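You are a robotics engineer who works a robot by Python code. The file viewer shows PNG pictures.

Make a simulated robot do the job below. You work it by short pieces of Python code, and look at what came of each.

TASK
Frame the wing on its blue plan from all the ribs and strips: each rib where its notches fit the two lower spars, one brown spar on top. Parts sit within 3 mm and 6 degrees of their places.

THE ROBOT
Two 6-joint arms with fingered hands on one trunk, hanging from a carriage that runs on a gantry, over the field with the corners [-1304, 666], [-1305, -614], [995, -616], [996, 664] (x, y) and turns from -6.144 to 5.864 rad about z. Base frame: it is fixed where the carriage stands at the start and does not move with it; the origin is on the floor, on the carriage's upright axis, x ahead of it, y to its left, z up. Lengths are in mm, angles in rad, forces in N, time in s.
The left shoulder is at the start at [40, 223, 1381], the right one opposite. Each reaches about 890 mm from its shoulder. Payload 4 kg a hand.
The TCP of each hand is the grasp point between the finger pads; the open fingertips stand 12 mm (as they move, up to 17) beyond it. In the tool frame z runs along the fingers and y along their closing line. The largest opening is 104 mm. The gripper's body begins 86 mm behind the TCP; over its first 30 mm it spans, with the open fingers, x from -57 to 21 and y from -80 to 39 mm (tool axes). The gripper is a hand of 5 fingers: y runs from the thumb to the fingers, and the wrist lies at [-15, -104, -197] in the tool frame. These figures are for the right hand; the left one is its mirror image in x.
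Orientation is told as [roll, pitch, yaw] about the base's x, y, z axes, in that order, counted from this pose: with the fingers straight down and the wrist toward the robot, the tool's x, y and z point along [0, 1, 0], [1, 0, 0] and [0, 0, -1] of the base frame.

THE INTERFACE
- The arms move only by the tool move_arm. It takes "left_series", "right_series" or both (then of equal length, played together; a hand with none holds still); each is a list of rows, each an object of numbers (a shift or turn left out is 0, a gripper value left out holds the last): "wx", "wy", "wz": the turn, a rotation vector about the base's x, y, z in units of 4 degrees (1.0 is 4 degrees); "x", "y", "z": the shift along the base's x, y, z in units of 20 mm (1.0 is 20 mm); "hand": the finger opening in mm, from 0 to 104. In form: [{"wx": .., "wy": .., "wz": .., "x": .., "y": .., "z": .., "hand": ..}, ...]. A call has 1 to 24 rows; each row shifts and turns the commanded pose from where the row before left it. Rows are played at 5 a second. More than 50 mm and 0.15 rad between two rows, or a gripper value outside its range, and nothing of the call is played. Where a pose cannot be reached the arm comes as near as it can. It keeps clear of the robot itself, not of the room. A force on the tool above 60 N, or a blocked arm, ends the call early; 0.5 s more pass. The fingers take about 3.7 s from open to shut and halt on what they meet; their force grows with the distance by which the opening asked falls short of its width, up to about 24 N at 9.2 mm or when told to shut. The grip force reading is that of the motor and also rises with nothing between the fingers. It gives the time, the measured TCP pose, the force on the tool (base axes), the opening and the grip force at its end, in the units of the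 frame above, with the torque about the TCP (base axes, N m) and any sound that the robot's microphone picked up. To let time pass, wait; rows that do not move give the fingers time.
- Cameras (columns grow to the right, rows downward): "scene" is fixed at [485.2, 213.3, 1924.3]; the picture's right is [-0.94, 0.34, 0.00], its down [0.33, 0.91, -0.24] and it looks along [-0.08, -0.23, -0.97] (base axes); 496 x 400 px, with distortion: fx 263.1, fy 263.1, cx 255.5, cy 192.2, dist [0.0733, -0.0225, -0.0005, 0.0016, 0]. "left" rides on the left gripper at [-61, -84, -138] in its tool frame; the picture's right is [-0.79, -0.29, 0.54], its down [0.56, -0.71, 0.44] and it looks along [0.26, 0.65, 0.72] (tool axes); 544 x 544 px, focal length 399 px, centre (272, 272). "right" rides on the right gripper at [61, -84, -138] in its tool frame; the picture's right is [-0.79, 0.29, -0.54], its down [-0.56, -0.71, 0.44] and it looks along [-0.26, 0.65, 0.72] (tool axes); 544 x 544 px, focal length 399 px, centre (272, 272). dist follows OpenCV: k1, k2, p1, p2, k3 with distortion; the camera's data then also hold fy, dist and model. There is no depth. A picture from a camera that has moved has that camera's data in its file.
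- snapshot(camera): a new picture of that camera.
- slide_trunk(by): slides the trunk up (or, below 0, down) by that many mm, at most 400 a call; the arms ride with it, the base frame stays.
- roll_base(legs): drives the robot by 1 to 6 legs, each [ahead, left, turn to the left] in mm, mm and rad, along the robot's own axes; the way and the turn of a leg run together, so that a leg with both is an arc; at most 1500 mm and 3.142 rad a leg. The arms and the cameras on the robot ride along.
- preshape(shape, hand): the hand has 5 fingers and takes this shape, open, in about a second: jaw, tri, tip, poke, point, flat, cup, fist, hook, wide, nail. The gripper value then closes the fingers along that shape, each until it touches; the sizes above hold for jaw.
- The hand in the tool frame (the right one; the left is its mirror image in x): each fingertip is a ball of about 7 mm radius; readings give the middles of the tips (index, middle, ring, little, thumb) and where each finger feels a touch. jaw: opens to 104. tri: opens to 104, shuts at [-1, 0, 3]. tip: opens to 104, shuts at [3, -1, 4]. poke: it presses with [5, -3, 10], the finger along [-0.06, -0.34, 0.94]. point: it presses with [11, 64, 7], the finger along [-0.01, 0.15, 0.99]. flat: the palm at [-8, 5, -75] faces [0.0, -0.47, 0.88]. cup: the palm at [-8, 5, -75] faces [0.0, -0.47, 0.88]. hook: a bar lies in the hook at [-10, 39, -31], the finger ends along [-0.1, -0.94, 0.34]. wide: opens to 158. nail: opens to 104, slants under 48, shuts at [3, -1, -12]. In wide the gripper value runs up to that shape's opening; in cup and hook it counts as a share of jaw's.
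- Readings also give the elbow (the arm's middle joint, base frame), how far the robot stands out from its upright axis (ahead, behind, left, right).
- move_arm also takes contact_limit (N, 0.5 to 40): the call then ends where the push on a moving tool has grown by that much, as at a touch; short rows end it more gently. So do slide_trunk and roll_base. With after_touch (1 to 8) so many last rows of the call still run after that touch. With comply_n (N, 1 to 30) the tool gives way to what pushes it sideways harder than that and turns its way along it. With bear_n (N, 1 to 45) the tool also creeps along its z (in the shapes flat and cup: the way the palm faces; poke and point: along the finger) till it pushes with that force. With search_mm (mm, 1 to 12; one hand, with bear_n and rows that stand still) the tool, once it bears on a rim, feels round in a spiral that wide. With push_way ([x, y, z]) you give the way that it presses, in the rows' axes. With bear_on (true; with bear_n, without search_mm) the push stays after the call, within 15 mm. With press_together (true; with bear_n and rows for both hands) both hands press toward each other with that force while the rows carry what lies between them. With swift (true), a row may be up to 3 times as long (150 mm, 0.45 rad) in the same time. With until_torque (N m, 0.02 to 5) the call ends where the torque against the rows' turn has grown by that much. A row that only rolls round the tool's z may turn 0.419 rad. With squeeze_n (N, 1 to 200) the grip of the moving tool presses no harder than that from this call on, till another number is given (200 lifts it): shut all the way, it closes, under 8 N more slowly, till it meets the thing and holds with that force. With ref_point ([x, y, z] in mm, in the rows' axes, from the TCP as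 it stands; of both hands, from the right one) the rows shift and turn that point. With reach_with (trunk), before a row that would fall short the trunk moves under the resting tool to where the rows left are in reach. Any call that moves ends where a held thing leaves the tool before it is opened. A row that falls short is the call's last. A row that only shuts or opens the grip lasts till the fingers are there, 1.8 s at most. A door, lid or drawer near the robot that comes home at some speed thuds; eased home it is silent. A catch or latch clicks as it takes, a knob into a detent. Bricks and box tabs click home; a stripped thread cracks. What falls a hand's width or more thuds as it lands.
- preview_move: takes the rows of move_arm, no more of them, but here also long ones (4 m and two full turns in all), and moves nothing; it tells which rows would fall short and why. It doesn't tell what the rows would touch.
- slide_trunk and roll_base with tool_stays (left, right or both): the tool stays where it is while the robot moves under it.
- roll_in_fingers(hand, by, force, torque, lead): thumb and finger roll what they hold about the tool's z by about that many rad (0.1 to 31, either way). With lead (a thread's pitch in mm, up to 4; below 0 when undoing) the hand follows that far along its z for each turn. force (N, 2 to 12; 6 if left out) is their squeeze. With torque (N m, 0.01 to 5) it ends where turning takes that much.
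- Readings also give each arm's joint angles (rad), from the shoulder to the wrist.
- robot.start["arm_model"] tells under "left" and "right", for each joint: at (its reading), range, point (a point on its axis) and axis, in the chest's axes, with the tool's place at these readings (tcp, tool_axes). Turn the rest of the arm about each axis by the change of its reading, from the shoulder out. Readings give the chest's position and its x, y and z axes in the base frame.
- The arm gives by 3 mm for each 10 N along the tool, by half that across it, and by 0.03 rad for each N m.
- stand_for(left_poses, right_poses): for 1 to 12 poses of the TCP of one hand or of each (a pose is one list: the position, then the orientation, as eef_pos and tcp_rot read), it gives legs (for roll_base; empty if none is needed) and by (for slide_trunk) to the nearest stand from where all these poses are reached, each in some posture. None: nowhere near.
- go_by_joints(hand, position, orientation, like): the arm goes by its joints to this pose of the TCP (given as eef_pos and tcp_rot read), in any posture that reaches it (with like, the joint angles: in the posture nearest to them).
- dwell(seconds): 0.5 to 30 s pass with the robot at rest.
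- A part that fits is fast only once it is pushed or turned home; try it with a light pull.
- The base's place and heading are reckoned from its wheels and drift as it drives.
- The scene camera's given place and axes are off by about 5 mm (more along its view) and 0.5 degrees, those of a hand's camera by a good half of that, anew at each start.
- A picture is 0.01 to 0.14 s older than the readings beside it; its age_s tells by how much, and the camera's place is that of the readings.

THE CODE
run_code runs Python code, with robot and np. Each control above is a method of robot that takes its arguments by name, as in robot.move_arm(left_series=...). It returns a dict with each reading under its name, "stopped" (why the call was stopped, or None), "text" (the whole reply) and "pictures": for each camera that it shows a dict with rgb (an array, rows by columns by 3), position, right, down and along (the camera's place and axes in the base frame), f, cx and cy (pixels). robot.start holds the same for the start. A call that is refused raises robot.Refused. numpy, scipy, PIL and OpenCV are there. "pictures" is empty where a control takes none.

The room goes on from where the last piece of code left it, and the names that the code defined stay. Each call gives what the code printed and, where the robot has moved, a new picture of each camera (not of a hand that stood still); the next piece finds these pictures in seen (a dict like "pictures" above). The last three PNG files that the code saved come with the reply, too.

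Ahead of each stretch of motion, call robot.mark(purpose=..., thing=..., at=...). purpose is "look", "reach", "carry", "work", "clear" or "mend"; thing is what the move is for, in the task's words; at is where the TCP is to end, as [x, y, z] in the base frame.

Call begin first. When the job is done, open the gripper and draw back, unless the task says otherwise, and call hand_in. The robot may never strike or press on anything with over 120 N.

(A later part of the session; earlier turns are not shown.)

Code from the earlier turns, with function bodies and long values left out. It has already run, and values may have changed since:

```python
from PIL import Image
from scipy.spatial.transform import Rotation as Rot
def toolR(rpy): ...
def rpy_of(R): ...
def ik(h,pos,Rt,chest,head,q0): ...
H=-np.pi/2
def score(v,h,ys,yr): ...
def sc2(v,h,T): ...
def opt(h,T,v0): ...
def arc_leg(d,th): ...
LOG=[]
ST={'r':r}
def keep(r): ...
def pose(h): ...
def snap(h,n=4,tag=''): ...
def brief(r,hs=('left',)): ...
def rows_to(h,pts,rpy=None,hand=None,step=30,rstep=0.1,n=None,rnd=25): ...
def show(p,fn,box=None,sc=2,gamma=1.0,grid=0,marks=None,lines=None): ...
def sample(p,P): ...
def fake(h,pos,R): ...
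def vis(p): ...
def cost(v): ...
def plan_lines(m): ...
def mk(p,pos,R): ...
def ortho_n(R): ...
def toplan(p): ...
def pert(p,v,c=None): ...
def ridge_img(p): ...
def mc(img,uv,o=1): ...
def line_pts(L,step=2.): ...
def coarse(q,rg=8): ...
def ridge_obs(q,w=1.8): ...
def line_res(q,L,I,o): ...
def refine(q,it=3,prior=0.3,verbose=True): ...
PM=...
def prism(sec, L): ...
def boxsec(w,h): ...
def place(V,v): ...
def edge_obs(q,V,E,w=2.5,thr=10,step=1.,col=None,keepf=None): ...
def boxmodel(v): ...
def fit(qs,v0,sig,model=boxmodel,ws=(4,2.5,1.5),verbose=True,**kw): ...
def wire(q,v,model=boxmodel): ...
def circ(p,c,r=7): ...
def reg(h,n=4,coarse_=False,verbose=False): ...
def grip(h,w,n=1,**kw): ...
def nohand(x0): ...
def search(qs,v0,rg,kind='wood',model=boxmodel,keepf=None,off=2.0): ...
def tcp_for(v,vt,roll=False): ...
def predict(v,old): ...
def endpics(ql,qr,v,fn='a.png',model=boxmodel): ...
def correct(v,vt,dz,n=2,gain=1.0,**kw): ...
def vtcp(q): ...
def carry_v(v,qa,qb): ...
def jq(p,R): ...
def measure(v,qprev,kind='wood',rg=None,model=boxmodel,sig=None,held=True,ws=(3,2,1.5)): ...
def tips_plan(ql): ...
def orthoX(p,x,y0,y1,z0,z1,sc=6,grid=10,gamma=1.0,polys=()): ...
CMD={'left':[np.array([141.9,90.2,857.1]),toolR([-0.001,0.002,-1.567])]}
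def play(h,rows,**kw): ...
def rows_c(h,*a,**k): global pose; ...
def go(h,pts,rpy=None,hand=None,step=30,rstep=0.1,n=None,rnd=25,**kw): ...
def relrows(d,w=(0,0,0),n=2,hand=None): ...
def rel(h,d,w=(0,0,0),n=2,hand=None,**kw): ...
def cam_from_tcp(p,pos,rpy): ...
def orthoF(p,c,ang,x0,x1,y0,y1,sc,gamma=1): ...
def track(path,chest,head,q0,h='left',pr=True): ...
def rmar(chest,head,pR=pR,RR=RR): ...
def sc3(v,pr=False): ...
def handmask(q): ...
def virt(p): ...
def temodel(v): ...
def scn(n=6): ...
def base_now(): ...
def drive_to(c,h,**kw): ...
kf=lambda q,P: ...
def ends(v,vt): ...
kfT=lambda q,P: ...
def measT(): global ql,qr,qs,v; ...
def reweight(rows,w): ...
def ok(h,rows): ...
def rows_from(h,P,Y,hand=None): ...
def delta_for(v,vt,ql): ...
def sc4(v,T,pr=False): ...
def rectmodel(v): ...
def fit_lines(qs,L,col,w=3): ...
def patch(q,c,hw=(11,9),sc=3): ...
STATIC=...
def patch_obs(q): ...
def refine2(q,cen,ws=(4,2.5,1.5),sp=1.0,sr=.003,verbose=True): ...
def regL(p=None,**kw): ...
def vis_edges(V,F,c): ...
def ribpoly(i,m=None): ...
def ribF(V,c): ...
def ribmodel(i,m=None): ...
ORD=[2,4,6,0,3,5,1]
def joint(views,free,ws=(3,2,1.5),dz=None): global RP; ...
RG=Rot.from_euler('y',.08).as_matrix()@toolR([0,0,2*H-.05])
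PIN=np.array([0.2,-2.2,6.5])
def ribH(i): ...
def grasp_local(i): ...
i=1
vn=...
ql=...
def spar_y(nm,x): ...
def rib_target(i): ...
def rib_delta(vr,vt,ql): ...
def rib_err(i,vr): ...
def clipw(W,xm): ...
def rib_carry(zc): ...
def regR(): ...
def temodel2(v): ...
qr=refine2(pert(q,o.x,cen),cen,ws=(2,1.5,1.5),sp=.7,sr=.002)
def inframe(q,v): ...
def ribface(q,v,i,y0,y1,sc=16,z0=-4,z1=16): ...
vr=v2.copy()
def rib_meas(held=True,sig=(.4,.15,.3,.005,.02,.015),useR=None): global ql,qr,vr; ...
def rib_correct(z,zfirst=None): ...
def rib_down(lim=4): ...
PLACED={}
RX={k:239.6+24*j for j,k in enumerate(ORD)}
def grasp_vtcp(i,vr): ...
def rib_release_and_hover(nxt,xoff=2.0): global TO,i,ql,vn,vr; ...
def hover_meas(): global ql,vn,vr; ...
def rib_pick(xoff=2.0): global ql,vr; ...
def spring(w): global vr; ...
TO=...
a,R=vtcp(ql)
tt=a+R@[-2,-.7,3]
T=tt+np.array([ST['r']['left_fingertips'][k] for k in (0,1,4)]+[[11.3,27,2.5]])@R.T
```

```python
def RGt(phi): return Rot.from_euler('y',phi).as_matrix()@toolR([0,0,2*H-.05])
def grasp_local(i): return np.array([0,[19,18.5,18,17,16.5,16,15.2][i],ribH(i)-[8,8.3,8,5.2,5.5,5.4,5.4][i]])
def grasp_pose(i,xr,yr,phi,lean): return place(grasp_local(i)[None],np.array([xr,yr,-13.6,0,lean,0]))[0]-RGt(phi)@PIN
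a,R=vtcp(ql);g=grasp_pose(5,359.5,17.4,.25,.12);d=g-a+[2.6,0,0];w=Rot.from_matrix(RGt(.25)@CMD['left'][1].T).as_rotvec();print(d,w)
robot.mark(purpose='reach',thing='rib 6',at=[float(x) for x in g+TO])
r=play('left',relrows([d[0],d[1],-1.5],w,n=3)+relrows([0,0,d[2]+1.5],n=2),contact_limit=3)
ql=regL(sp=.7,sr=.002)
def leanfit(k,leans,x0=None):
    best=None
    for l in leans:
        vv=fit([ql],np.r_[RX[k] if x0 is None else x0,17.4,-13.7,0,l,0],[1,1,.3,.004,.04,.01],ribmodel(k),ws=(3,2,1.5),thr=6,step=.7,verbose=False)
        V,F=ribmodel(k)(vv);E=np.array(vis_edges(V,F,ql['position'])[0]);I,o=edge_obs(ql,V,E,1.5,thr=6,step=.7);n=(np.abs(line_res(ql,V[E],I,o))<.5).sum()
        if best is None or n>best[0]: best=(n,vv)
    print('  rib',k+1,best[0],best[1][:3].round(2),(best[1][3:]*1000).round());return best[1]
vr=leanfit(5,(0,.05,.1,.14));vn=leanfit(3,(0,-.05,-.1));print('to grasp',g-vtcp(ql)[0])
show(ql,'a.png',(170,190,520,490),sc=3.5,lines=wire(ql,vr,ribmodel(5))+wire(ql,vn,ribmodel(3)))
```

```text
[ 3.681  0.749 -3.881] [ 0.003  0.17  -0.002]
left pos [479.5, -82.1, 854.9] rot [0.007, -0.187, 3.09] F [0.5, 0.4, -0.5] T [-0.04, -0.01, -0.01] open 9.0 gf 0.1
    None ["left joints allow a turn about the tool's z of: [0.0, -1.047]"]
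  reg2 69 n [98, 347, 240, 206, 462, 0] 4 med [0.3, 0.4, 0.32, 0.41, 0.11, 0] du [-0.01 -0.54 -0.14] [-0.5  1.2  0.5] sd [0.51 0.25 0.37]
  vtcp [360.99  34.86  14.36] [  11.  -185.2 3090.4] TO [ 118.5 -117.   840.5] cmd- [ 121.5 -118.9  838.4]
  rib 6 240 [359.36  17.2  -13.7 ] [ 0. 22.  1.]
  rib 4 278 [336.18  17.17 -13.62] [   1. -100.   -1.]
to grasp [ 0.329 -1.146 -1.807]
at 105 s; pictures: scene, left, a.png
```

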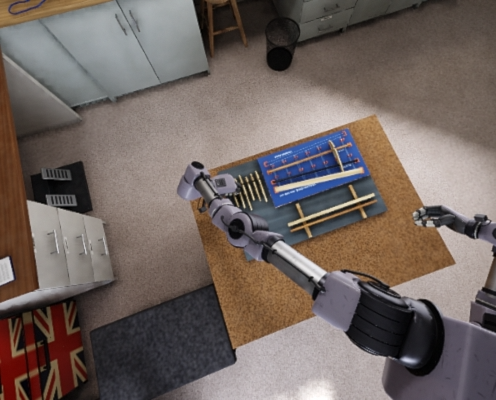

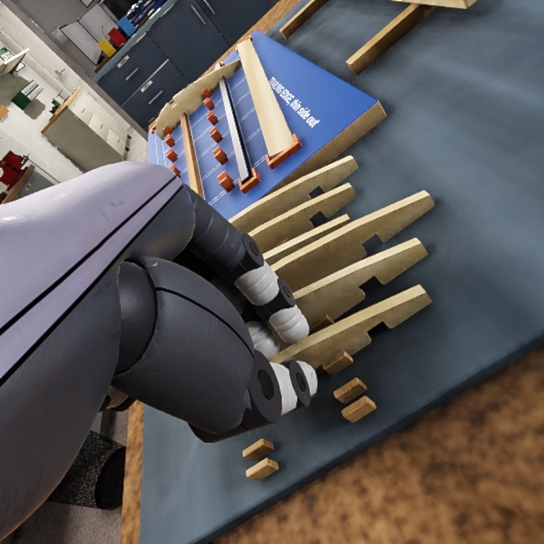

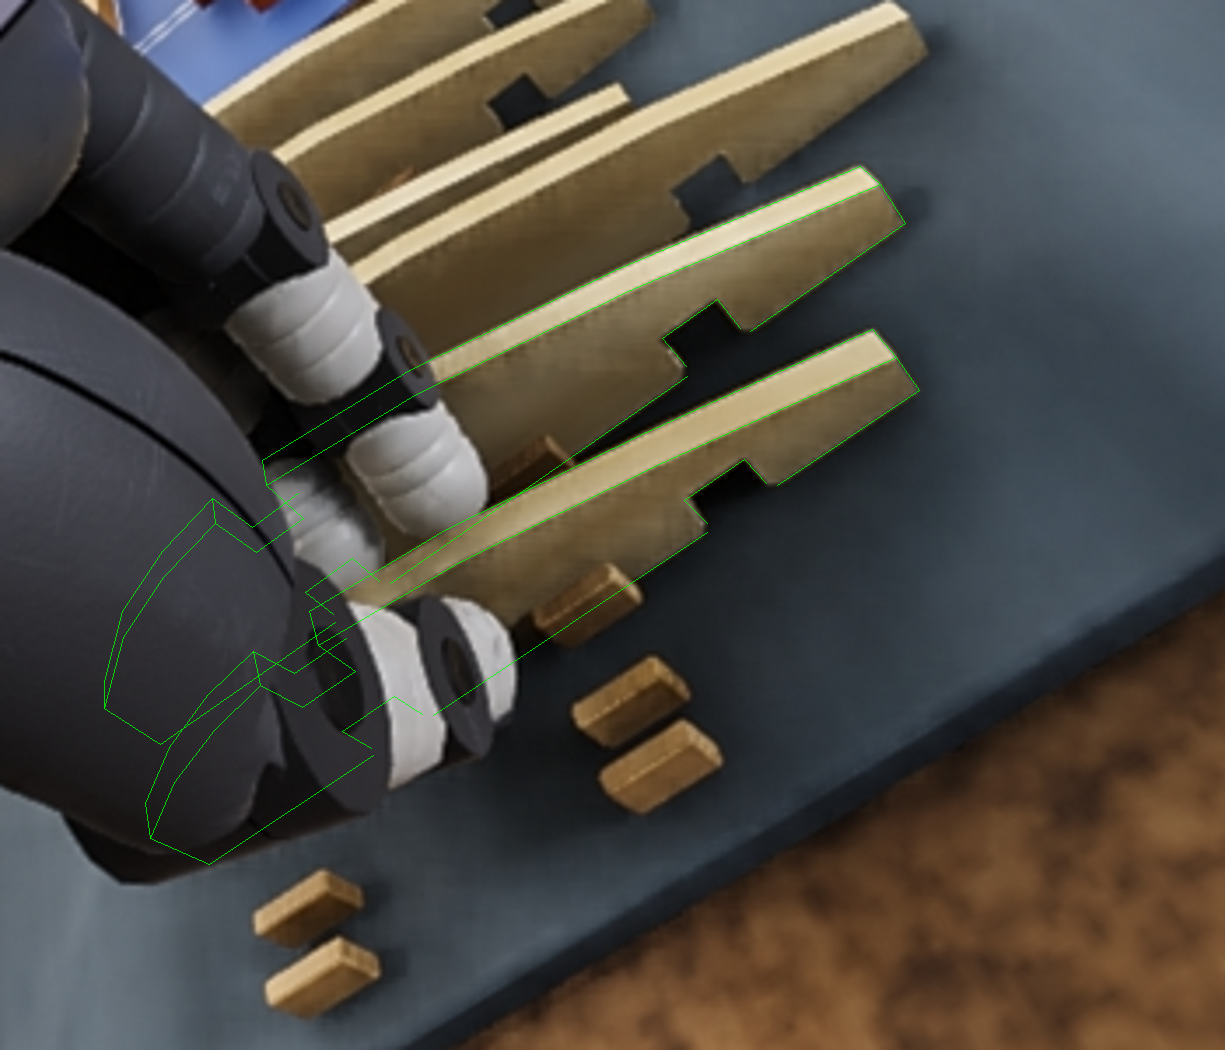

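```python
print(ST['r']['text'])
c_,h_=base_now()
for pos,ph in (((479.5,-82,855),.187),((482.5,-84,852.7),.25),((458,-83,855),.25),((410,-84,851),.25)):
    print(ik('left',pos,RGt(ph),c_,h_,ST['r']['left_joint angles'])[:2])
```

```text
clock: 104.4
left_eef_pos: [479.5, -82.1, 854.9]
left_tcp_rot: [0.007, -0.187, 3.09]
left_contact_force: [0.5, 0.4, -0.5]
left_torque: [-0.04, -0.01, -0.01]
left_opening: 9.0
left_finger_force: 0.1
left_shape: tri
left_fingertips: [[-5.6, 11.6, 4.1], [10.8, 10.7, 3.5], [26.0, -8.0, -54.3], [41.3, -9.8, -62.0], [0.4, -11.6, 2.4]]
left_joint angles: [0.251, 0.984, 0.0, 0.396, 1.854, -1.52, -2.094]
left_elbow: [476.5, 130.1, 1207.4]
right_eef_pos: [-112.2, 262.6, 961.7]
right_tcp_rot: [0.904, 0.581, -2.2]
right_contact_force: [-0.2, 0.6, -0.2]
right_torque: [0.02, 0.02, 0.03]
right_opening: 19.8
right_finger_force: 0.1
right_shape: jaw
right_fingertips: [[7.4, 17.4, 3.8], [-10.4, 17.0, 3.4], [-27.6, 18.3, 0.3], [-46.4, 18.0, -11.8], [0.7, -17.9, 3.0]]
right_joint angles: [0.044, 0.054, 0.0, 1.723, -2.388, 1.534, -2.611]
right_elbow: [-72.7, 643.1, 1042.9]
left joints allow a turn about the tool's z of: [0.0, -1.047]
trunk travel left (down, up): [-714.0, 86.0]
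robot x, y, heading: [166.9, 546.2, -2.28]
stands out: [472.0, 94.0, 821.0, 294.0]
chest position: [167.0, 548.4, 1382.1]
chest axes: [[-0.6525, -0.7578, -0.0002], [0.7578, -0.6525, -0.0001], [-0.0001, -0.0002, 1.0]]
(array([ 0.2  ,  0.994,  0.   ,  0.456,  1.896, -1.5  , -2.07 ]), np.float64(4.799402279871149e-13))
(array([ 0.256,  0.988,  0.   ,  0.354,  1.901, -1.545, -2.14 ]), np.float64(10.661807326770065))
(array([ 0.282,  0.965,  0.   ,  0.374,  1.879, -1.541, -2.108]), np.float64(3.9655511494295877e-13))
(array([ 0.017,  0.981,  0.   ,  0.802,  2.043, -1.334, -1.892]), np.float64(4.214981232182981e-13))
at 105 s; pictures: none, as the robot has not moved
```

```python
r=keep(robot.slide_trunk(by=-50,tool_stays='both'));brief(r,('left','right'));print(r['left_joint angles'],r['chest position'])
for hh in ('left','right'): CMD[hh]=list(pose(hh))
ql=regL(sp=.7,sr=.002);print('to grasp',g-vtcp(ql)[0])
vr=leanfit(5,(0,.05,.1,.14));vn=leanfit(3,(0,-.05,-.1))
```

```text
left pos [479.4, -83.6, 854.4] rot [0.007, -0.187, 3.09] F [0.5, -0.4, 0.8] T [0.0, 0.01, 0.03] open 9.0 gf 0.0
right pos [-112.5, 262.6, 961.9] rot [0.904, 0.581, -2.2] F [0.1, 0.6, 0.2] T [0.03, 0.01, -0.02] open 19.8 gf 0.0
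[-0.197, 1.183, 0.0, 0.869, 2.265, -1.332, -1.906] [167.4, 547.7, 1331.9]
  reg2 70 n [126, 339, 248, 223, 462, 0] 4 med [0.39, 0.45, 0.34, 0.39, 0.09, 0] du [0.11 0.3  0.22] [-0.9  1.5  0.4] sd [0.51 0.24 0.37]
  vtcp [361.01  34.2   14.22] [  11.5 -185.5 3090.3] TO [ 118.4 -117.8  840.2] cmd- [ 118.4 -117.8  840.2]
to grasp [ 0.303 -0.487 -1.664]
  rib 6 248 [358.91  17.01 -13.74] [-1. 60.  1.]
  rib 4 275 [336.09  16.94 -13.75] [  0. -51.   1.]
at 106 s; pictures: scene
```

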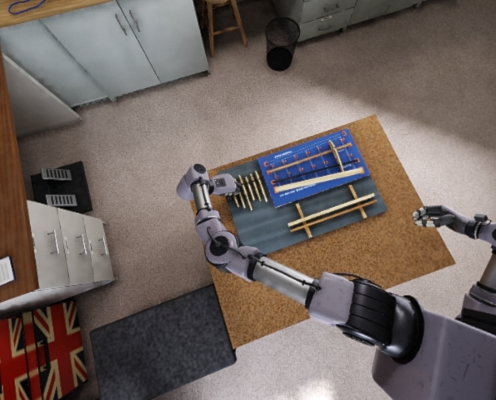

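```python
r=play('left',relrows([1.5,-0.4,-2.0],[0,0.03,0],n=2),contact_limit=3)
r=play('left',[dict(x=-1.2/20,hand=1.2),dict(hand=1.2)],squeeze_n=10)
ql=regL(sp=.7,sr=.002);print('to grasp',g-vtcp(ql)[0])
vr=leanfit(5,(0,.05,.1,.14));vn=leanfit(3,(0,-.05,-.1))
show(ql,'a.png',(170,190,520,490),sc=3.5,lines=wire(ql,vr,ribmodel(5))+wire(ql,vn,ribmodel(3)))
```

```text
left pos [480.9, -82.8, 853.9] rot [0.008, -0.22, 3.092] F [0.0, 0.3, 0.3] T [0.02, 0.01, 0.02] open 9.0 gf 0.0
    None ["left joints allow a turn about the tool's z of: [0.349, -0.524]"]
left pos [478.8, -83.5, 853.5] rot [0.008, -0.22, 3.09] F [-0.4, 0.7, 0.4] T [-0.01, -0.01, -0.01] open 1.3 gf 10.3
    None ['left_touch: [[-6.4, 1.6, 3.8], [9.6, 0.8, 4.3], -, -, [0.1, -2.5, 4.4]]', "left joints allow a turn about the tool's z of: [0.349, -0.524]"]
  reg2 71 n [74, 321, 238, 222, 462, 0] 4 med [0.46, 0.55, 0.33, 0.31, 0.11, 0] du [ 0.23  0.24 -0.41] [-0.1  1.2  0.4] sd [0.53 0.25 0.37]
  vtcp [360.53  34.24  12.69] [  11.6 -218.1 3090.4] TO [ 118.3 -117.7  840.8] cmd- [ 119.2 -118.2  839.7]
to grasp [ 0.79  -0.529 -0.134]
  rib 6 246 [358.34  17.11 -13.65] [  0. 129.   5.]
  rib 4 271 [335.72  16.95 -13.73] [0. 7. 1.]
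at 108 s; pictures: scene, left, a.png
```

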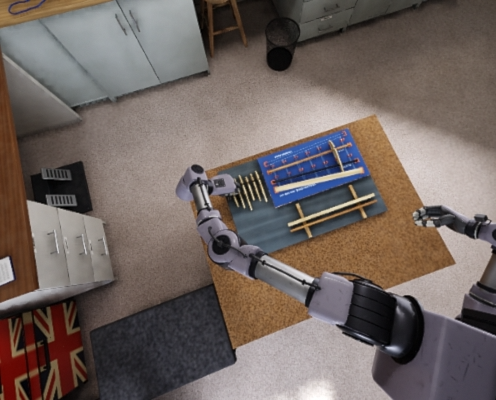

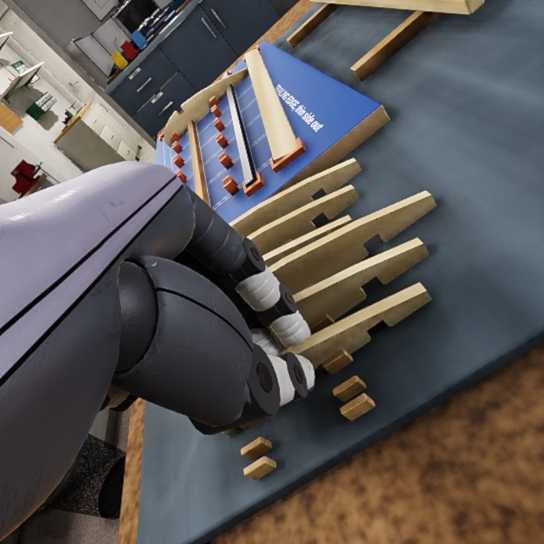

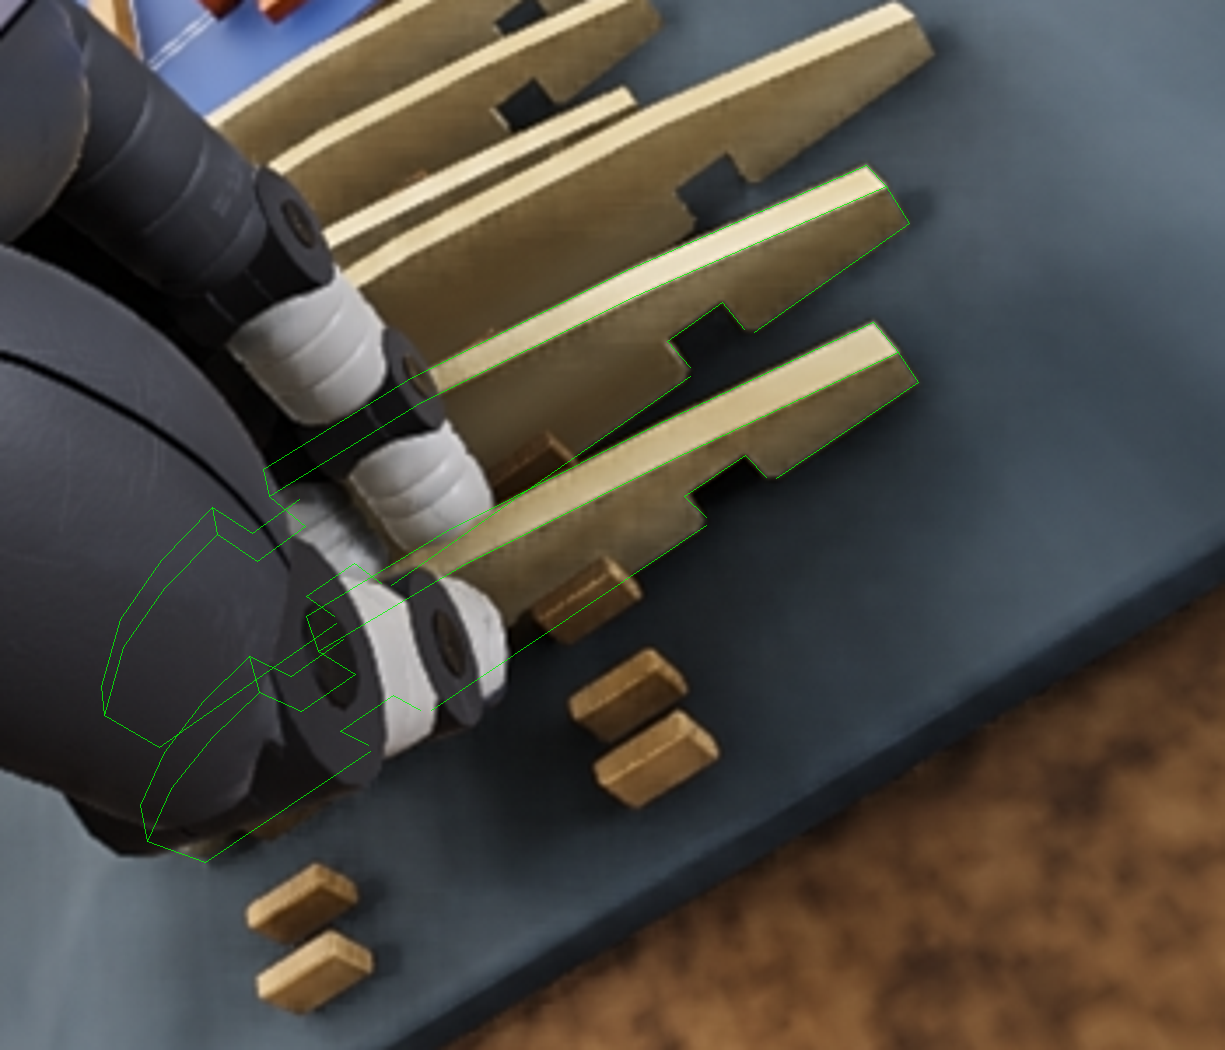

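```python
def rib_carry(zc):
    d,dR=rib_delta(vr,rib_target(i)+[0,0,15.5,0,0,0],ql);p0,Ra=CMD['left'];pt=p0+d;z=p0[2]+zc+13.8;ln=float(np.clip(vr[4],0,.13))
    rows=relrows([3*ln,0,3],n=1)+relrows([7*ln,0,7],n=1)
    CMD['left'][0]=p0+[10*ln,0,10];r2=rows_c('left',[[p0[0]+20*ln,p0[1],z],[pt[0],pt[1],z],pt],dR@Ra,step=30,rnd=14,n=int(min(22,9+abs(d[0])/36)));CMD['left'][0]=p0
    rows+=r2
    if ok('left',rows):
        robot.mark(purpose='carry',thing='rib %d'%(i+1),at=[float(x) for x in pt-[0,0,15.5]]);play('left',rows);return True
def rib_first_meas():
    # the rib may have turned about the pinch: try several starts
    global ql,vr,qr
    q=regL();v0=carry_v(vr,ql,q);ql=q;print('  pred');rib_err(i,v0);gl=grasp_local(i);c=place(gl[None],v0)[0];yt=PM['t0']+PM['ts']*55*(i-3)-3.5
    md0=ribmodel(i);V0=md0(np.zeros(6))[0]-gl;md=lambda v:(place(V0,v),ribF);qs_=[ql]
    if i<=2: qr=regR();qs_.append(qr)
    kf=lambda q,P:(P[:,1]<yt) if q['cam']=='left' else (P[:,1]>35);best=None
    for dl,dy in ((0,0),(.05,0),(-.05,0),(0,.025),(0,-.025)):
        vv=fit(qs_,np.r_[c,v0[3:]+[0,dl,dy]],(.5,.15,.3,.006,.04,.03),md,ws=(4,2.5,1.5),thr=6,step=.7,keepf=kf,verbose=False)
        V,F=md(vv);E=np.array(vis_edges(V,F,ql['position'])[0]);I,o=edge_obs(ql,V,E,1.5,thr=6,step=.7);n=(np.abs(line_res(ql,V[E],I,o))<.5).sum()
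        if best is None or n>best[0]+5: best=(n,vv)
    vv=best[1];vr=np.r_[place(-gl[None],vv)[0],vv[3:]];print('  inliers',best[0],(vr[3:]*1000).round());rib_err(i,vr)
    show(ql,'a.png',(170,190,520,490),sc=3.2,gamma=.8,lines=wire(ql,vr,ribmodel(i)))
    Image.fromarray(np.vstack([np.array(Image.open('a.png')),np.hstack([ribface(ql,vr,i,-52+2.7*i,-37+2.7*i)[:,:240],ribface(ql,vr,i,round(yt)-45,round(yt)+10)])])).save('a.png')
spring([.005,.025,.04]);TO=np.array([118.4,-117.5,840.7])
if rib_carry(32): rib_first_meas()
```

```text
every row is in reach
left pos [228.0, -100.1, 883.3] rot [0.003, -0.068, 3.041] F [-0.8, 0.8, 0.1] T [0.0, 0.0, -0.03] open 1.8 gf 9.8
    None ['left_touch: [[-5.8, 2.8, 2.9], [10.7, 0.9, 2.9], -, -, [0.2, -3.5, 3.6]]', "left joints allow a turn about the tool's z of: [0.873, -3.142]"]
  reg2 72 n [283, 249, 34, 265, 445, 0] 3 med [0.06, 0.29, 1.39, 0.41, 0.3, 0] du [0.61 0.41 0.14] [0.2 1.  1.6] sd [0.06 0.11 0.1 ]
  vtcp [110.21  17.81  42.74] [   6.4  -66.  3042.6] TO [ 117.8 -117.9  840.6] cmd- [ 117.7 -118.7  838.9]
  pred
  front notch [ 1.36  0.17 16.42] rear notch [ 1.56  0.59 16.23] lean 2
  inliers 254 [ -6. -26. -23.]
  front notch [ 1.8   0.07 16.37] rear notch [ 3.05  0.47 16.06] lean -26
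at 112 s; pictures: scene, left, a.png
```

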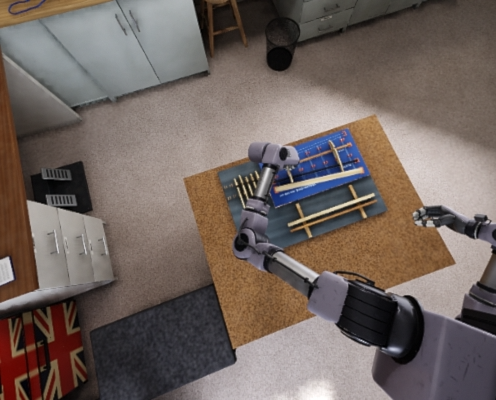

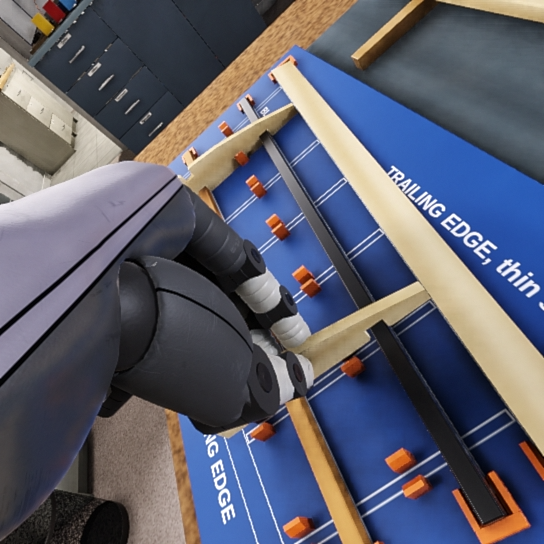

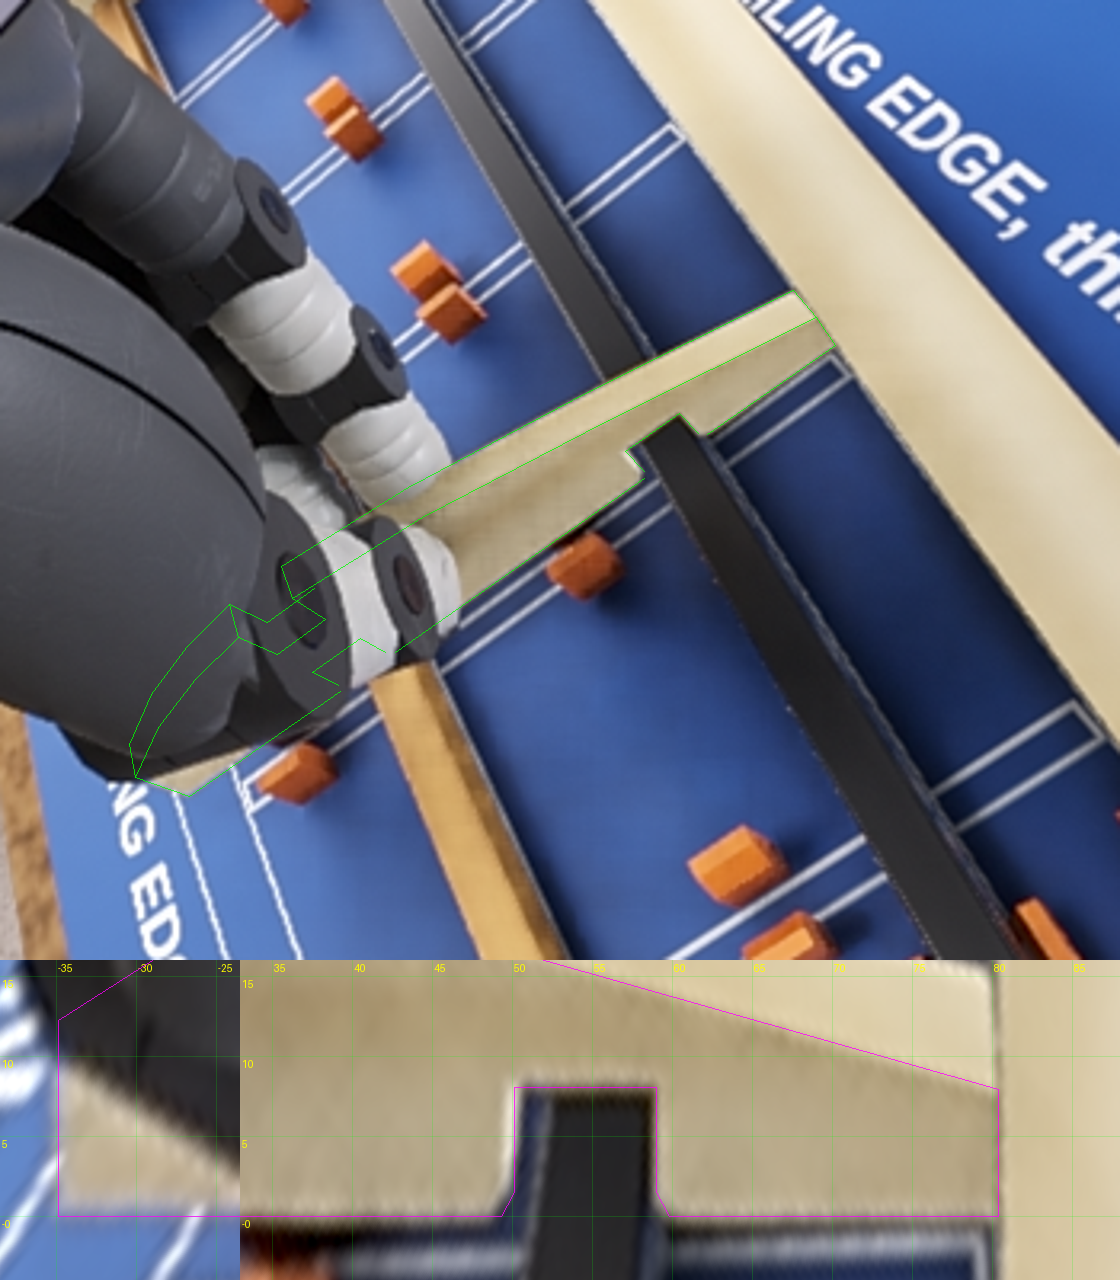

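```python
def sync():
    a,R=vtcp(ql);CMD['left'][0]=0.3*CMD['left'][0]+0.7*(a+[118.6,-117.3,841])
def aligned():
    x=55*(i-3);yr=PM['rc']+PM['rs']*x;P=place(np.array([[0,0,0],[0,yr,0.],[0,-25,0],[0,40,0]]),vr)
    return abs(P[0,1]-rib_target(i)[1])<1.1 and abs(P[2,0]-x)<1.3 and abs(P[3,0]-x)<1.3
def rib_set():
    sync();r=rib_correct(10.3);rib_meas()
    if not r['stopped'] and aligned(): rib_down();rib_meas()
rib_set()
```

```text
cmd [-1.51 -0.47 -5.93] [ 5.9 26.2 22.8]
left pos [226.9, -99.3, 875.4] rot [-0.011, -0.089, 3.064] F [-0.1, 0.4, -0.8] T [-0.01, -0.01, 0.01] open 1.8 gf 9.7
    None ['left_touch: [[-6.9, 2.2, 2.4], [9.5, 0.7, 3.0], -, -, [-1.0, -2.7, 2.8]]', "left joints allow a turn about the tool's z of: [0.873, -3.142]"]
  reg2 73 n [251, 249, 41, 229, 445, 0] 3 med [0.04, 0.26, 1.37, 0.41, 0.3, 0] du [-0.38 -0.61  1.14] [-0.6  0.2  1. ] sd [0.07 0.09 0.09]
  vtcp [108.12  17.59  35.84] [  -6.8  -86.2 3064.9] TO [ 118.8 -116.9  839.6] cmd- [ 118.9 -118.   841.3]
  pred
  front notch [-0.42  0.28  9.19] rear notch [-0.33  0.69  9.68] lean -7
fit [109.46   0.57   9.21] rpy mrad [ 9.2 -6.8 -4. ] [] [237] rms 0.14
  front notch [-0.54  0.21  9.21] rear notch [-0.32  0.62  9.71] lean -7
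left pos [226.6, -100.6, 867.0] rot [-0.009, -0.089, 3.064] F [0.9, 0.0, 1.6] T [-0.02, 0.01, 0.0] open 1.7 gf 10.5
    stopped in row 8 (left hand): the force on the tool changed by as much as was asked; the commanded pose now lies on the row's line, as far along as the tool got ['left_touch: [[-6.2, 1.8, 2.6], [9.5, 0.6, 3.0], -, -, [-0.5, -2.7, 3.3]]', "left joints allow a turn about the tool's z of: [1.047, -3.142]", "stopped in row 8 (left hand): the force on the tool changed by as much as was asked; the commanded pose now lies on the row's line, as far along as the tool got"]
  reg2 74 n [252, 254, 24, 245, 443, 0] 2 med [0.05, 0.26, 0.99, 0.48, 0.36, 0] du [0.12 0.22 0.17] [ 0.5 -0.1  0.9] sd [0.07 0.08 0.09]
  vtcp [108.32  17.12  26.47] [  -6.   -85.9 3064.9] TO [ 118.3 -117.7  840.5] cmd- [ 118.3 -117.7  840.5]
  pred
  front notch [-0.33 -0.29 -0.15] rear notch [-0.12  0.13  0.31] lean -7
fit [109.93   0.13  -0.19] rpy mrad [  8.8 -27.1  -5.3] [] [224] rms 0.19
  front notch [-0.07 -0.23 -0.19] rear notch [0.21 0.18 0.28] lean -27
at 115 s; pictures: scene, left, a.png
```

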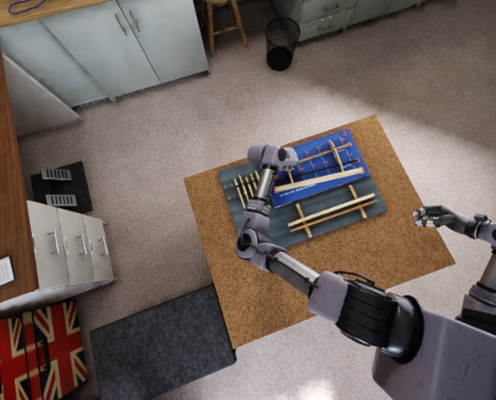

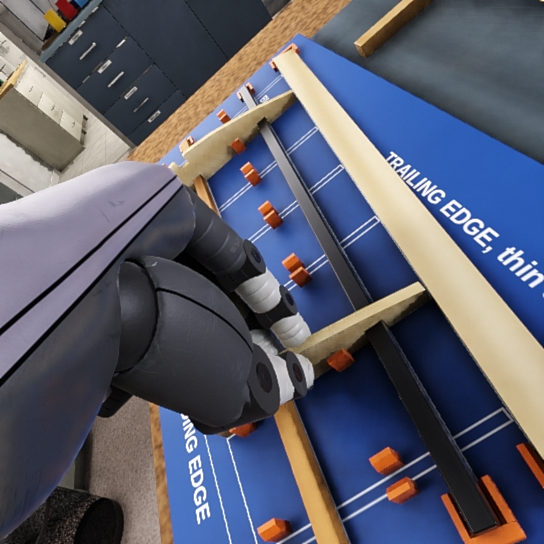

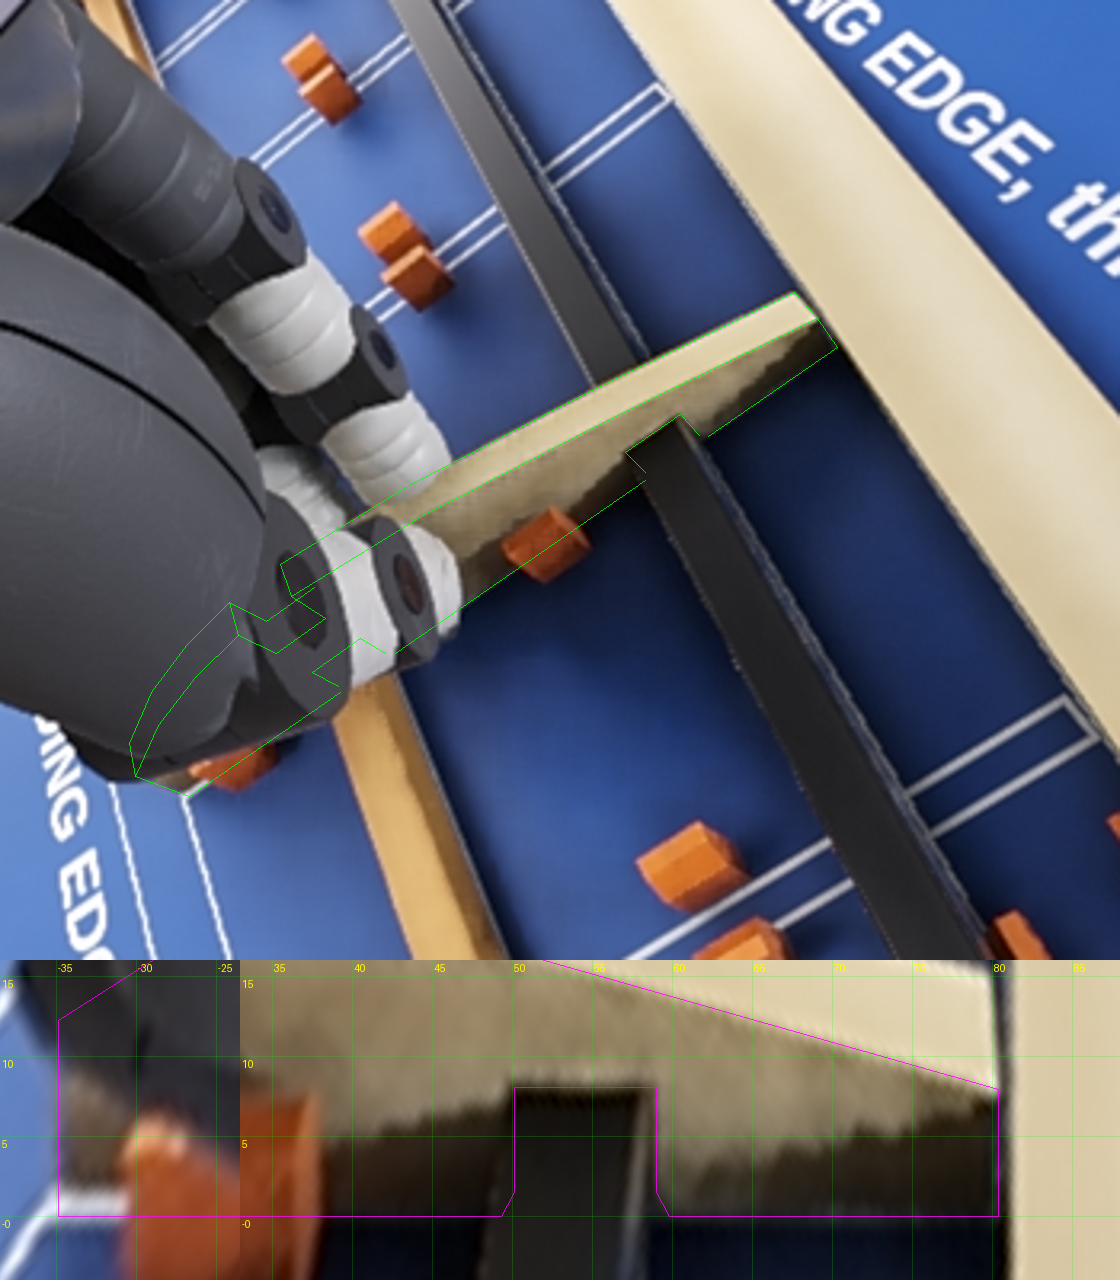

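```python
PHI={3:.24,0:.12,6:.23,4:.23,2:.08};LEAN={3:.12,0:.04,6:.12,4:.12,2:0};XO={3:2.0,0:2.0,6:2.0,4:2.0,2:.5}
def gpose(i,vr): return grasp_pose(i,vr[0]-7*LEAN[i],vr[1],PHI[i],LEAN[i])
def rib_release_and_hover(nxt):
    global i,vr,ql,TO,vn
    PLACED[i]=vr.copy();p0=CMD['left'][0].copy()
    robot.mark(purpose='clear',thing='rib %d'%(i+1),at=[float(x) for x in p0+[0,0,30]])
    play('left',[dict(hand=12.)])
    i=nxt;vr=np.array([RX[i],17.3,-13.7,0,0,0]);TO=np.array([118.5,-117.5,840.4])
    g=gpose(i,vr)+[118.6,-117.3,841.];p0=CMD['left'][0].copy()
    rows=rows_c('left',[[p0[0],p0[1],902],[g[0]+XO[i],g[1],902],g+[XO[i],0,25]],RGt(PHI[i]),hand=12,step=32,rnd=14,n=int(min(24,9+abs(g[0]-p0[0])/36)))
    for w in rows[len(rows)//2:]: w['hand']=8.
    if ok('left',rows):
        robot.mark(purpose='reach',thing='rib %d'%(i+1),at=[float(x) for x in g])
        r=play('left',rows);hover_meas();return True
def hover_meas():
    global vr,ql,vn
    ql=regL(sp=.7,sr=.002);vr=leanfit(i,(0,));L=wire(ql,vr,ribmodel(i));j=ORD.index(i)
    if j>0: k=ORD[j-1];vn=leanfit(k,(0,));L+=wire(ql,vn,ribmodel(k))
    for k in PLACED: L+=wire(ql,rib_target(k),ribmodel(k))
    print('to grasp',gpose(i,vr)-vtcp(ql)[0]);show(ql,'c.png',(80,0,544,500),sc=2.6,lines=L)
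def rib_pick():
    global vr,ql
    g=gpose(i,vr);d=g-vtcp(ql)[0]
    r=play('left',relrows([d[0]+XO[i],d[1],d[2]*.25],n=1)+relrows([0,0,d[2]*.75],n=4),contact_limit=3)
    if r['stopped']: return False
    r=play('left',[dict(x=-(XO[i]-.4)/20,hand=1.2),dict(hand=1.2)],squeeze_n=10)
    ql=regL(sp=.7,sr=.002);print('to grasp',g-vtcp(ql)[0])
    vr=leanfit(i,(LEAN[i],LEAN[i]-.05,LEAN[i]+.04),vr[0]-7*LEAN[i])
    show(ql,'b.png',(170,190,520,490),sc=2.5,lines=wire(ql,vr,ribmodel(i)))
    return r['left_finger_force']>6
if rib_release_and_hover(3) and np.abs(vr[:2]-[RX[i],17.3]).max()<1.5: print(rib_pick())
```

```text
left pos [226.6, -100.6, 866.6] rot [-0.009, -0.089, 3.064] F [0.8, 0.6, -0.2] T [0.03, 0.0, 0.0] open 12.3 gf 0.1
    None ['left_mean force: [0.21, -0.04, 0.71]', 'right_mean force: [0.16, 0.21, -0.12]', "left joints allow a turn about the tool's z of: [1.047, -3.142]"]
every row is in reach
left pos [456.9, -82.9, 881.1] rot [0.01, -0.24, 3.095] F [0.3, 0.3, -0.8] T [0.03, -0.08, 0.0] open 7.6 gf 0.1
    None ["left joints allow a turn about the tool's z of: [1.222, -0.175]"]
  reg2 75 n [75, 269, 189, 181, 462, 273] 0 med [0.68, 1.19, 0.35, 0.19, 0.25, 0.26] du [0.76 1.18 0.19] [ 6.8  0.5 -1.7] sd [0.57 0.29 0.4 ]
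  vtcp [339.16  35.78  40.89] [   6.5 -237.8 3095. ] TO [ 117.7 -118.7  840.2] cmd- [ 118.3 -118.5  840.3]
  rib 4 328 [335.65  18.01 -13.54] [ 3. -2.  3.]
  rib 1 366 [311.25  18.5  -13.56] [3. 3. 6.]
to grasp [ -2.276  -0.459 -25.652]
left pos [457.8, -83.3, 856.7] rot [0.011, -0.241, 3.094] F [0.4, 0.6, 2.1] T [0.01, 0.07, -0.01] open 7.6 gf 0.0
    None ['left_touch: [-, [10.7, 28.1, 1.8], -, -, -]', "left joints allow a turn about the tool's z of: [0.698, -0.524]"]
left pos [456.9, -83.4, 854.7] rot [0.01, -0.236, 3.095] F [0.2, 1.0, 0.4] T [0.01, -0.04, -0.03] open 0.0 gf 10.2
    None ['left_touch: [[-5.9, 3.1, 4.5], [10.1, 1.8, 2.9], -, -, [-0.1, -3.5, 4.5]]', "left joints allow a turn about the tool's z of: [1.396, -0.524]"]
  reg2 76 n [53, 304, 182, 175, 462, 0] 4 med [0.56, 0.42, 0.3, 0.41, 0.13, 0] du [-0.31  0.52  0.44] [ 0.   1.6 -1.6] sd [0.53 0.23 0.37]
  vtcp [338.09  34.62  14.74] [  13.5 -234.6 3093.5] TO [ 118.8 -118.   840. ] cmd- [ 117.5 -117.8  840.8]
to grasp [-1.202  0.697  0.498]
  rib 4 297 [335.11  17.11 -13.66] [  1. 131.   2.]
True
at 123 s; pictures: scene, left, c.png, b.png
```

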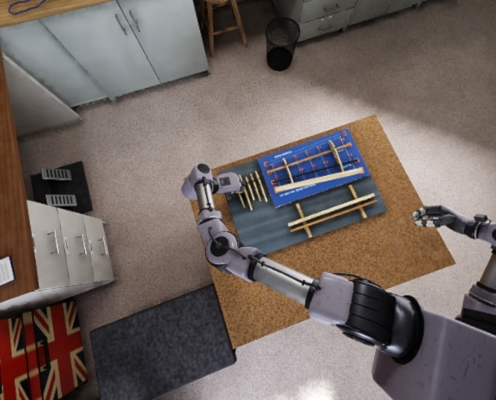

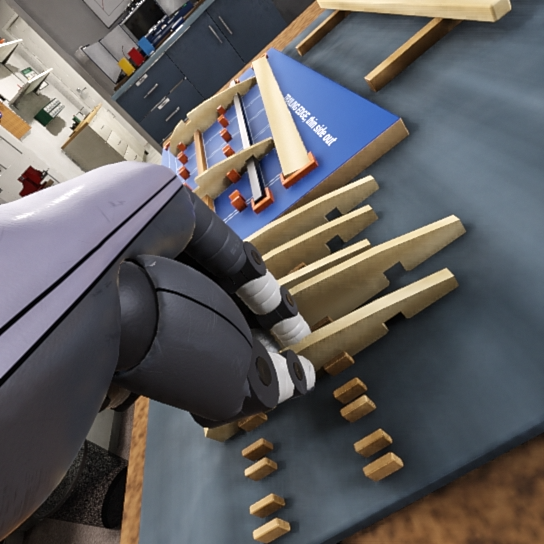

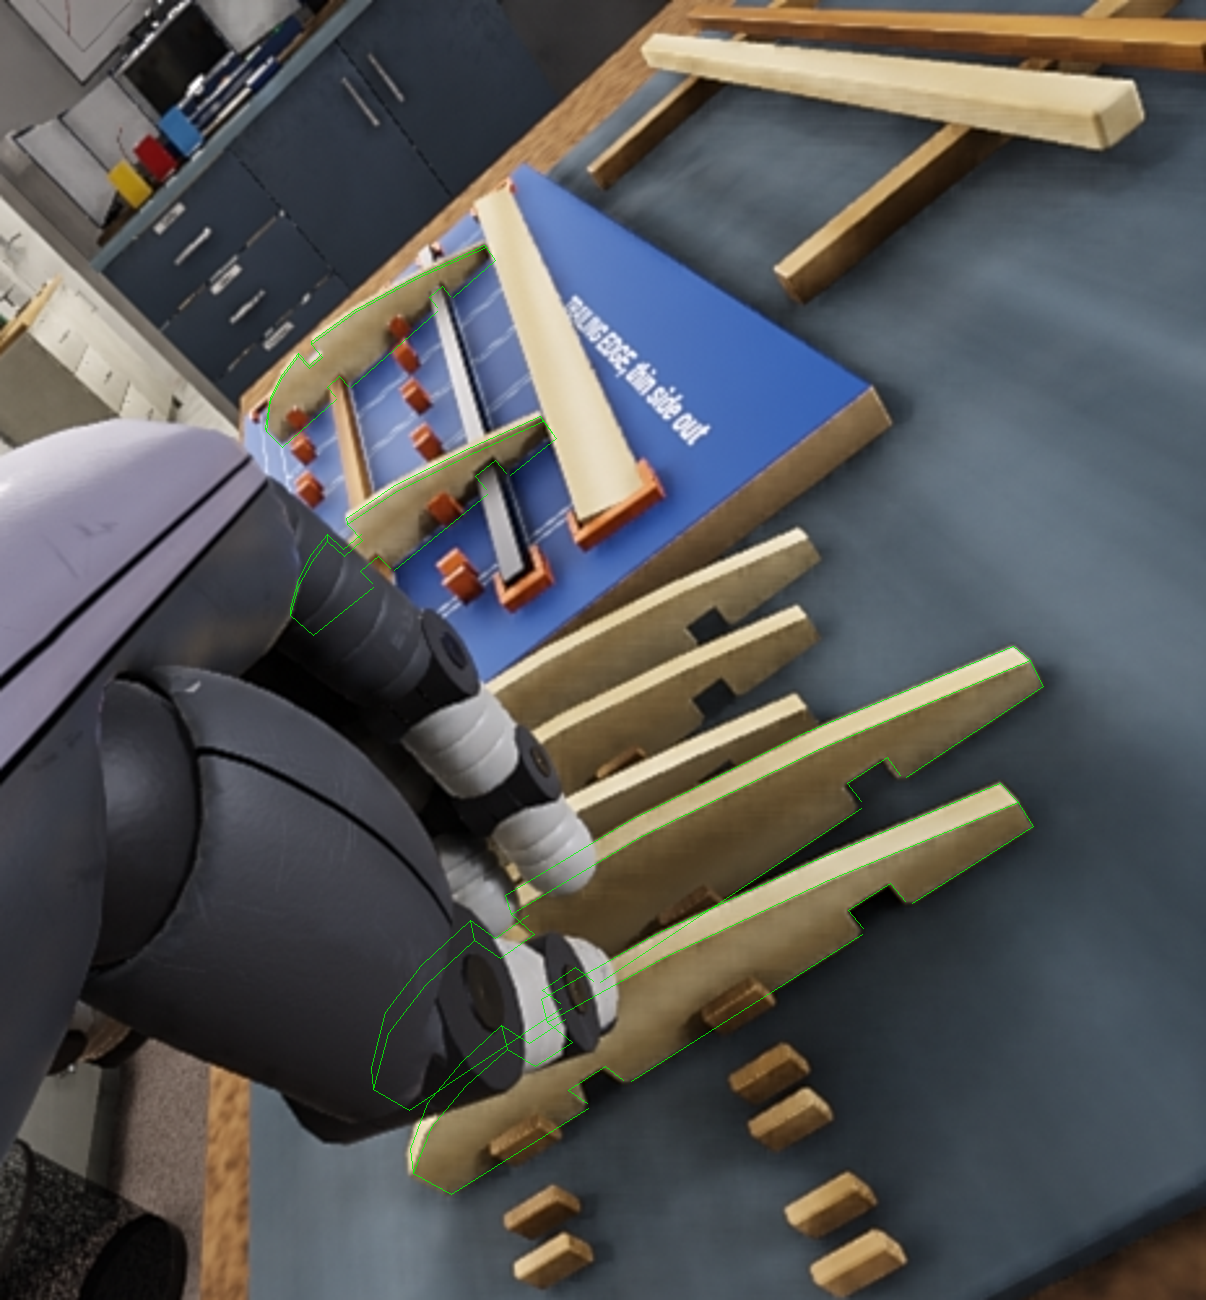

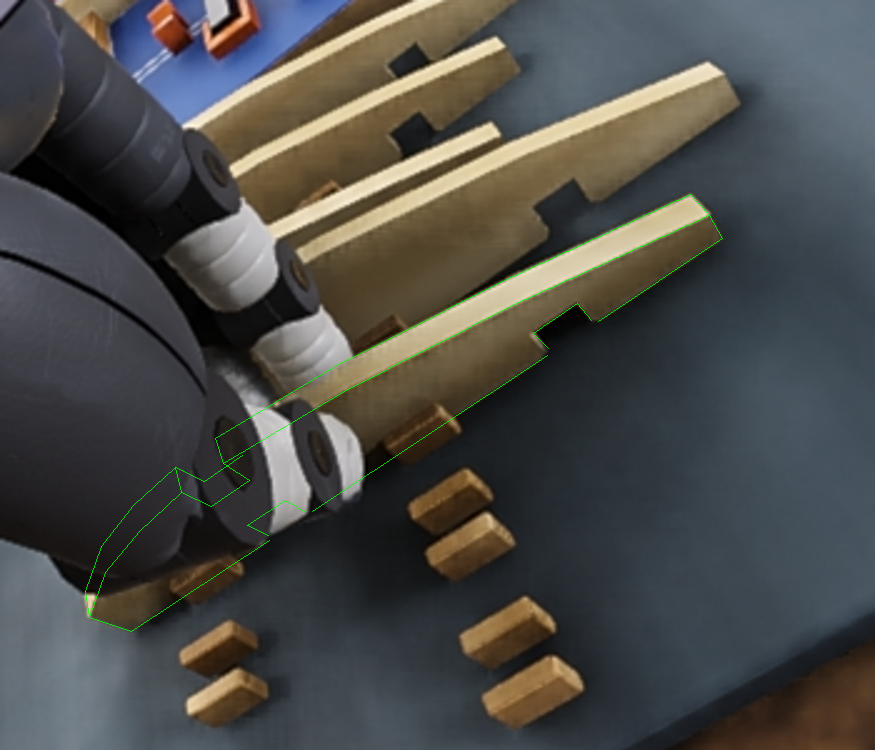

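```python
b2_s=STATIC.pop('b2')
spring([.003,.015,.025]);TO=np.array([118.4,-117.5,840.7])
if rib_carry(35):
    rib_first_meas()
    if np.abs(vr[3:]).max()<.08: rib_set()
```

```text
every row is in reach
left pos [116.8, -101.6, 884.1] rot [0.011, -0.1, 3.07] F [-0.2, 0.4, 0.7] T [0.0, 0.02, -0.01] open 0.0 gf 10.4
    None ['left_touch: [[-6.2, 3.2, 4.0], [10.2, 2.0, 3.7], -, -, [0.2, -2.9, 3.5]]', "left joints allow a turn about the tool's z of: [1.047, -3.316]"]
  reg2 77 n [284, 176, 56, 178, 227] 0 med [0.07, 0.46, 0.7, 0.5, 0.22] du [0.83 0.94 0.74] [-0.9  0.4  0.3] sd [0.06 0.13 0.13]
  vtcp [-0.77 16.84 44.14] [  15.4  -97.3 3070.3] TO [ 117.6 -118.4  840. ] cmd- [ 117.4 -117.1  840.7]
  pred
  front notch [-0.16 -1.07 15.76] rear notch [-0.4  -0.77 15.28] lean 9
  inliers 314 [ -9.   7. -10.]
  front notch [-0.59 -1.19 15.88] rear notch [ 0.01 -0.9  15.33] lean 7
cmd [ 0.22  0.79 -5.42] [ 8.7 -7.1  9.6]
left pos [117.2, -100.5, 878.4] rot [-0.001, -0.088, 3.079] F [-0.5, 0.4, -0.3] T [-0.01, 0.03, 0.01] open 0.0 gf 9.7
    None ['left_touch: [[-6.2, 3.4, 4.5], [9.8, 1.9, 2.5], -, -, [-0.1, -3.2, 4.2]]', "left joints allow a turn about the tool's z of: [1.745, -3.316]"]
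  reg2 78 n [264, 179, 53, 168, 224] 0 med [0.06, 0.42, 0.88, 0.6, 0.14] du [0.67 0.96 0.65] [-1.1 -0.1  0.5] sd [0.06 0.14 0.12]
  vtcp [-0.53 17.96 38.35] [   3.6  -84.8 3079.4] TO [ 117.7 -118.5  840.1] cmd- [ 118.2 -117.6  841.3]
  pred
  front notch [0.16 0.24 9.9 ] rear notch [ 0.26  0.54 10.04] lean -6
fit [0.12 0.24 9.87] rpy mrad [ 2.5 -1.9 -0.3] [] [296] rms 0.23
  front notch [0.12 0.11 9.87] rear notch [ 0.14  0.41 10.02] lean -2
left pos [117.6, -100.8, 867.9] rot [-0.001, -0.09, 3.079] F [-0.5, 0.8, 2.2] T [-0.01, 0.0, 0.03] open 0.0 gf 9.8
    None ['left_touch: [[-6.3, 2.8, 4.2], [10.3, 2.2, 2.5], -, -, [0.0, -3.4, 4.1]]', "left joints allow a turn about the tool's z of: [1.396, -4.014]"]
  reg2 79 n [236, 181, 49, 155, 189] 0 med [0.06, 0.44, 1.04, 0.67, 0.11] du [-0.41  0.5   0.69] [-1.7 -1.3  0.7] sd [0.06 0.13 0.11]
  vtcp [-1.21 17.2  27.89] [   4.2  -85.6 3079.6] TO [ 118.8 -118.   840. ] cmd- [ 118.8 -117.   839.8]
  pred
  front notch [-0.57 -0.66 -0.58] rear notch [-0.56 -0.36 -0.45] lean -1
fit [-0.14 -0.4  -0.63] rpy mrad [  3.3 -24.6   3.6] [] [278] rms 0.22
  front notch [-0.14 -0.53 -0.63] rear notch [-0.38 -0.23 -0.42] lean -25
at 130 s; pictures: scene, left, a.png
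```

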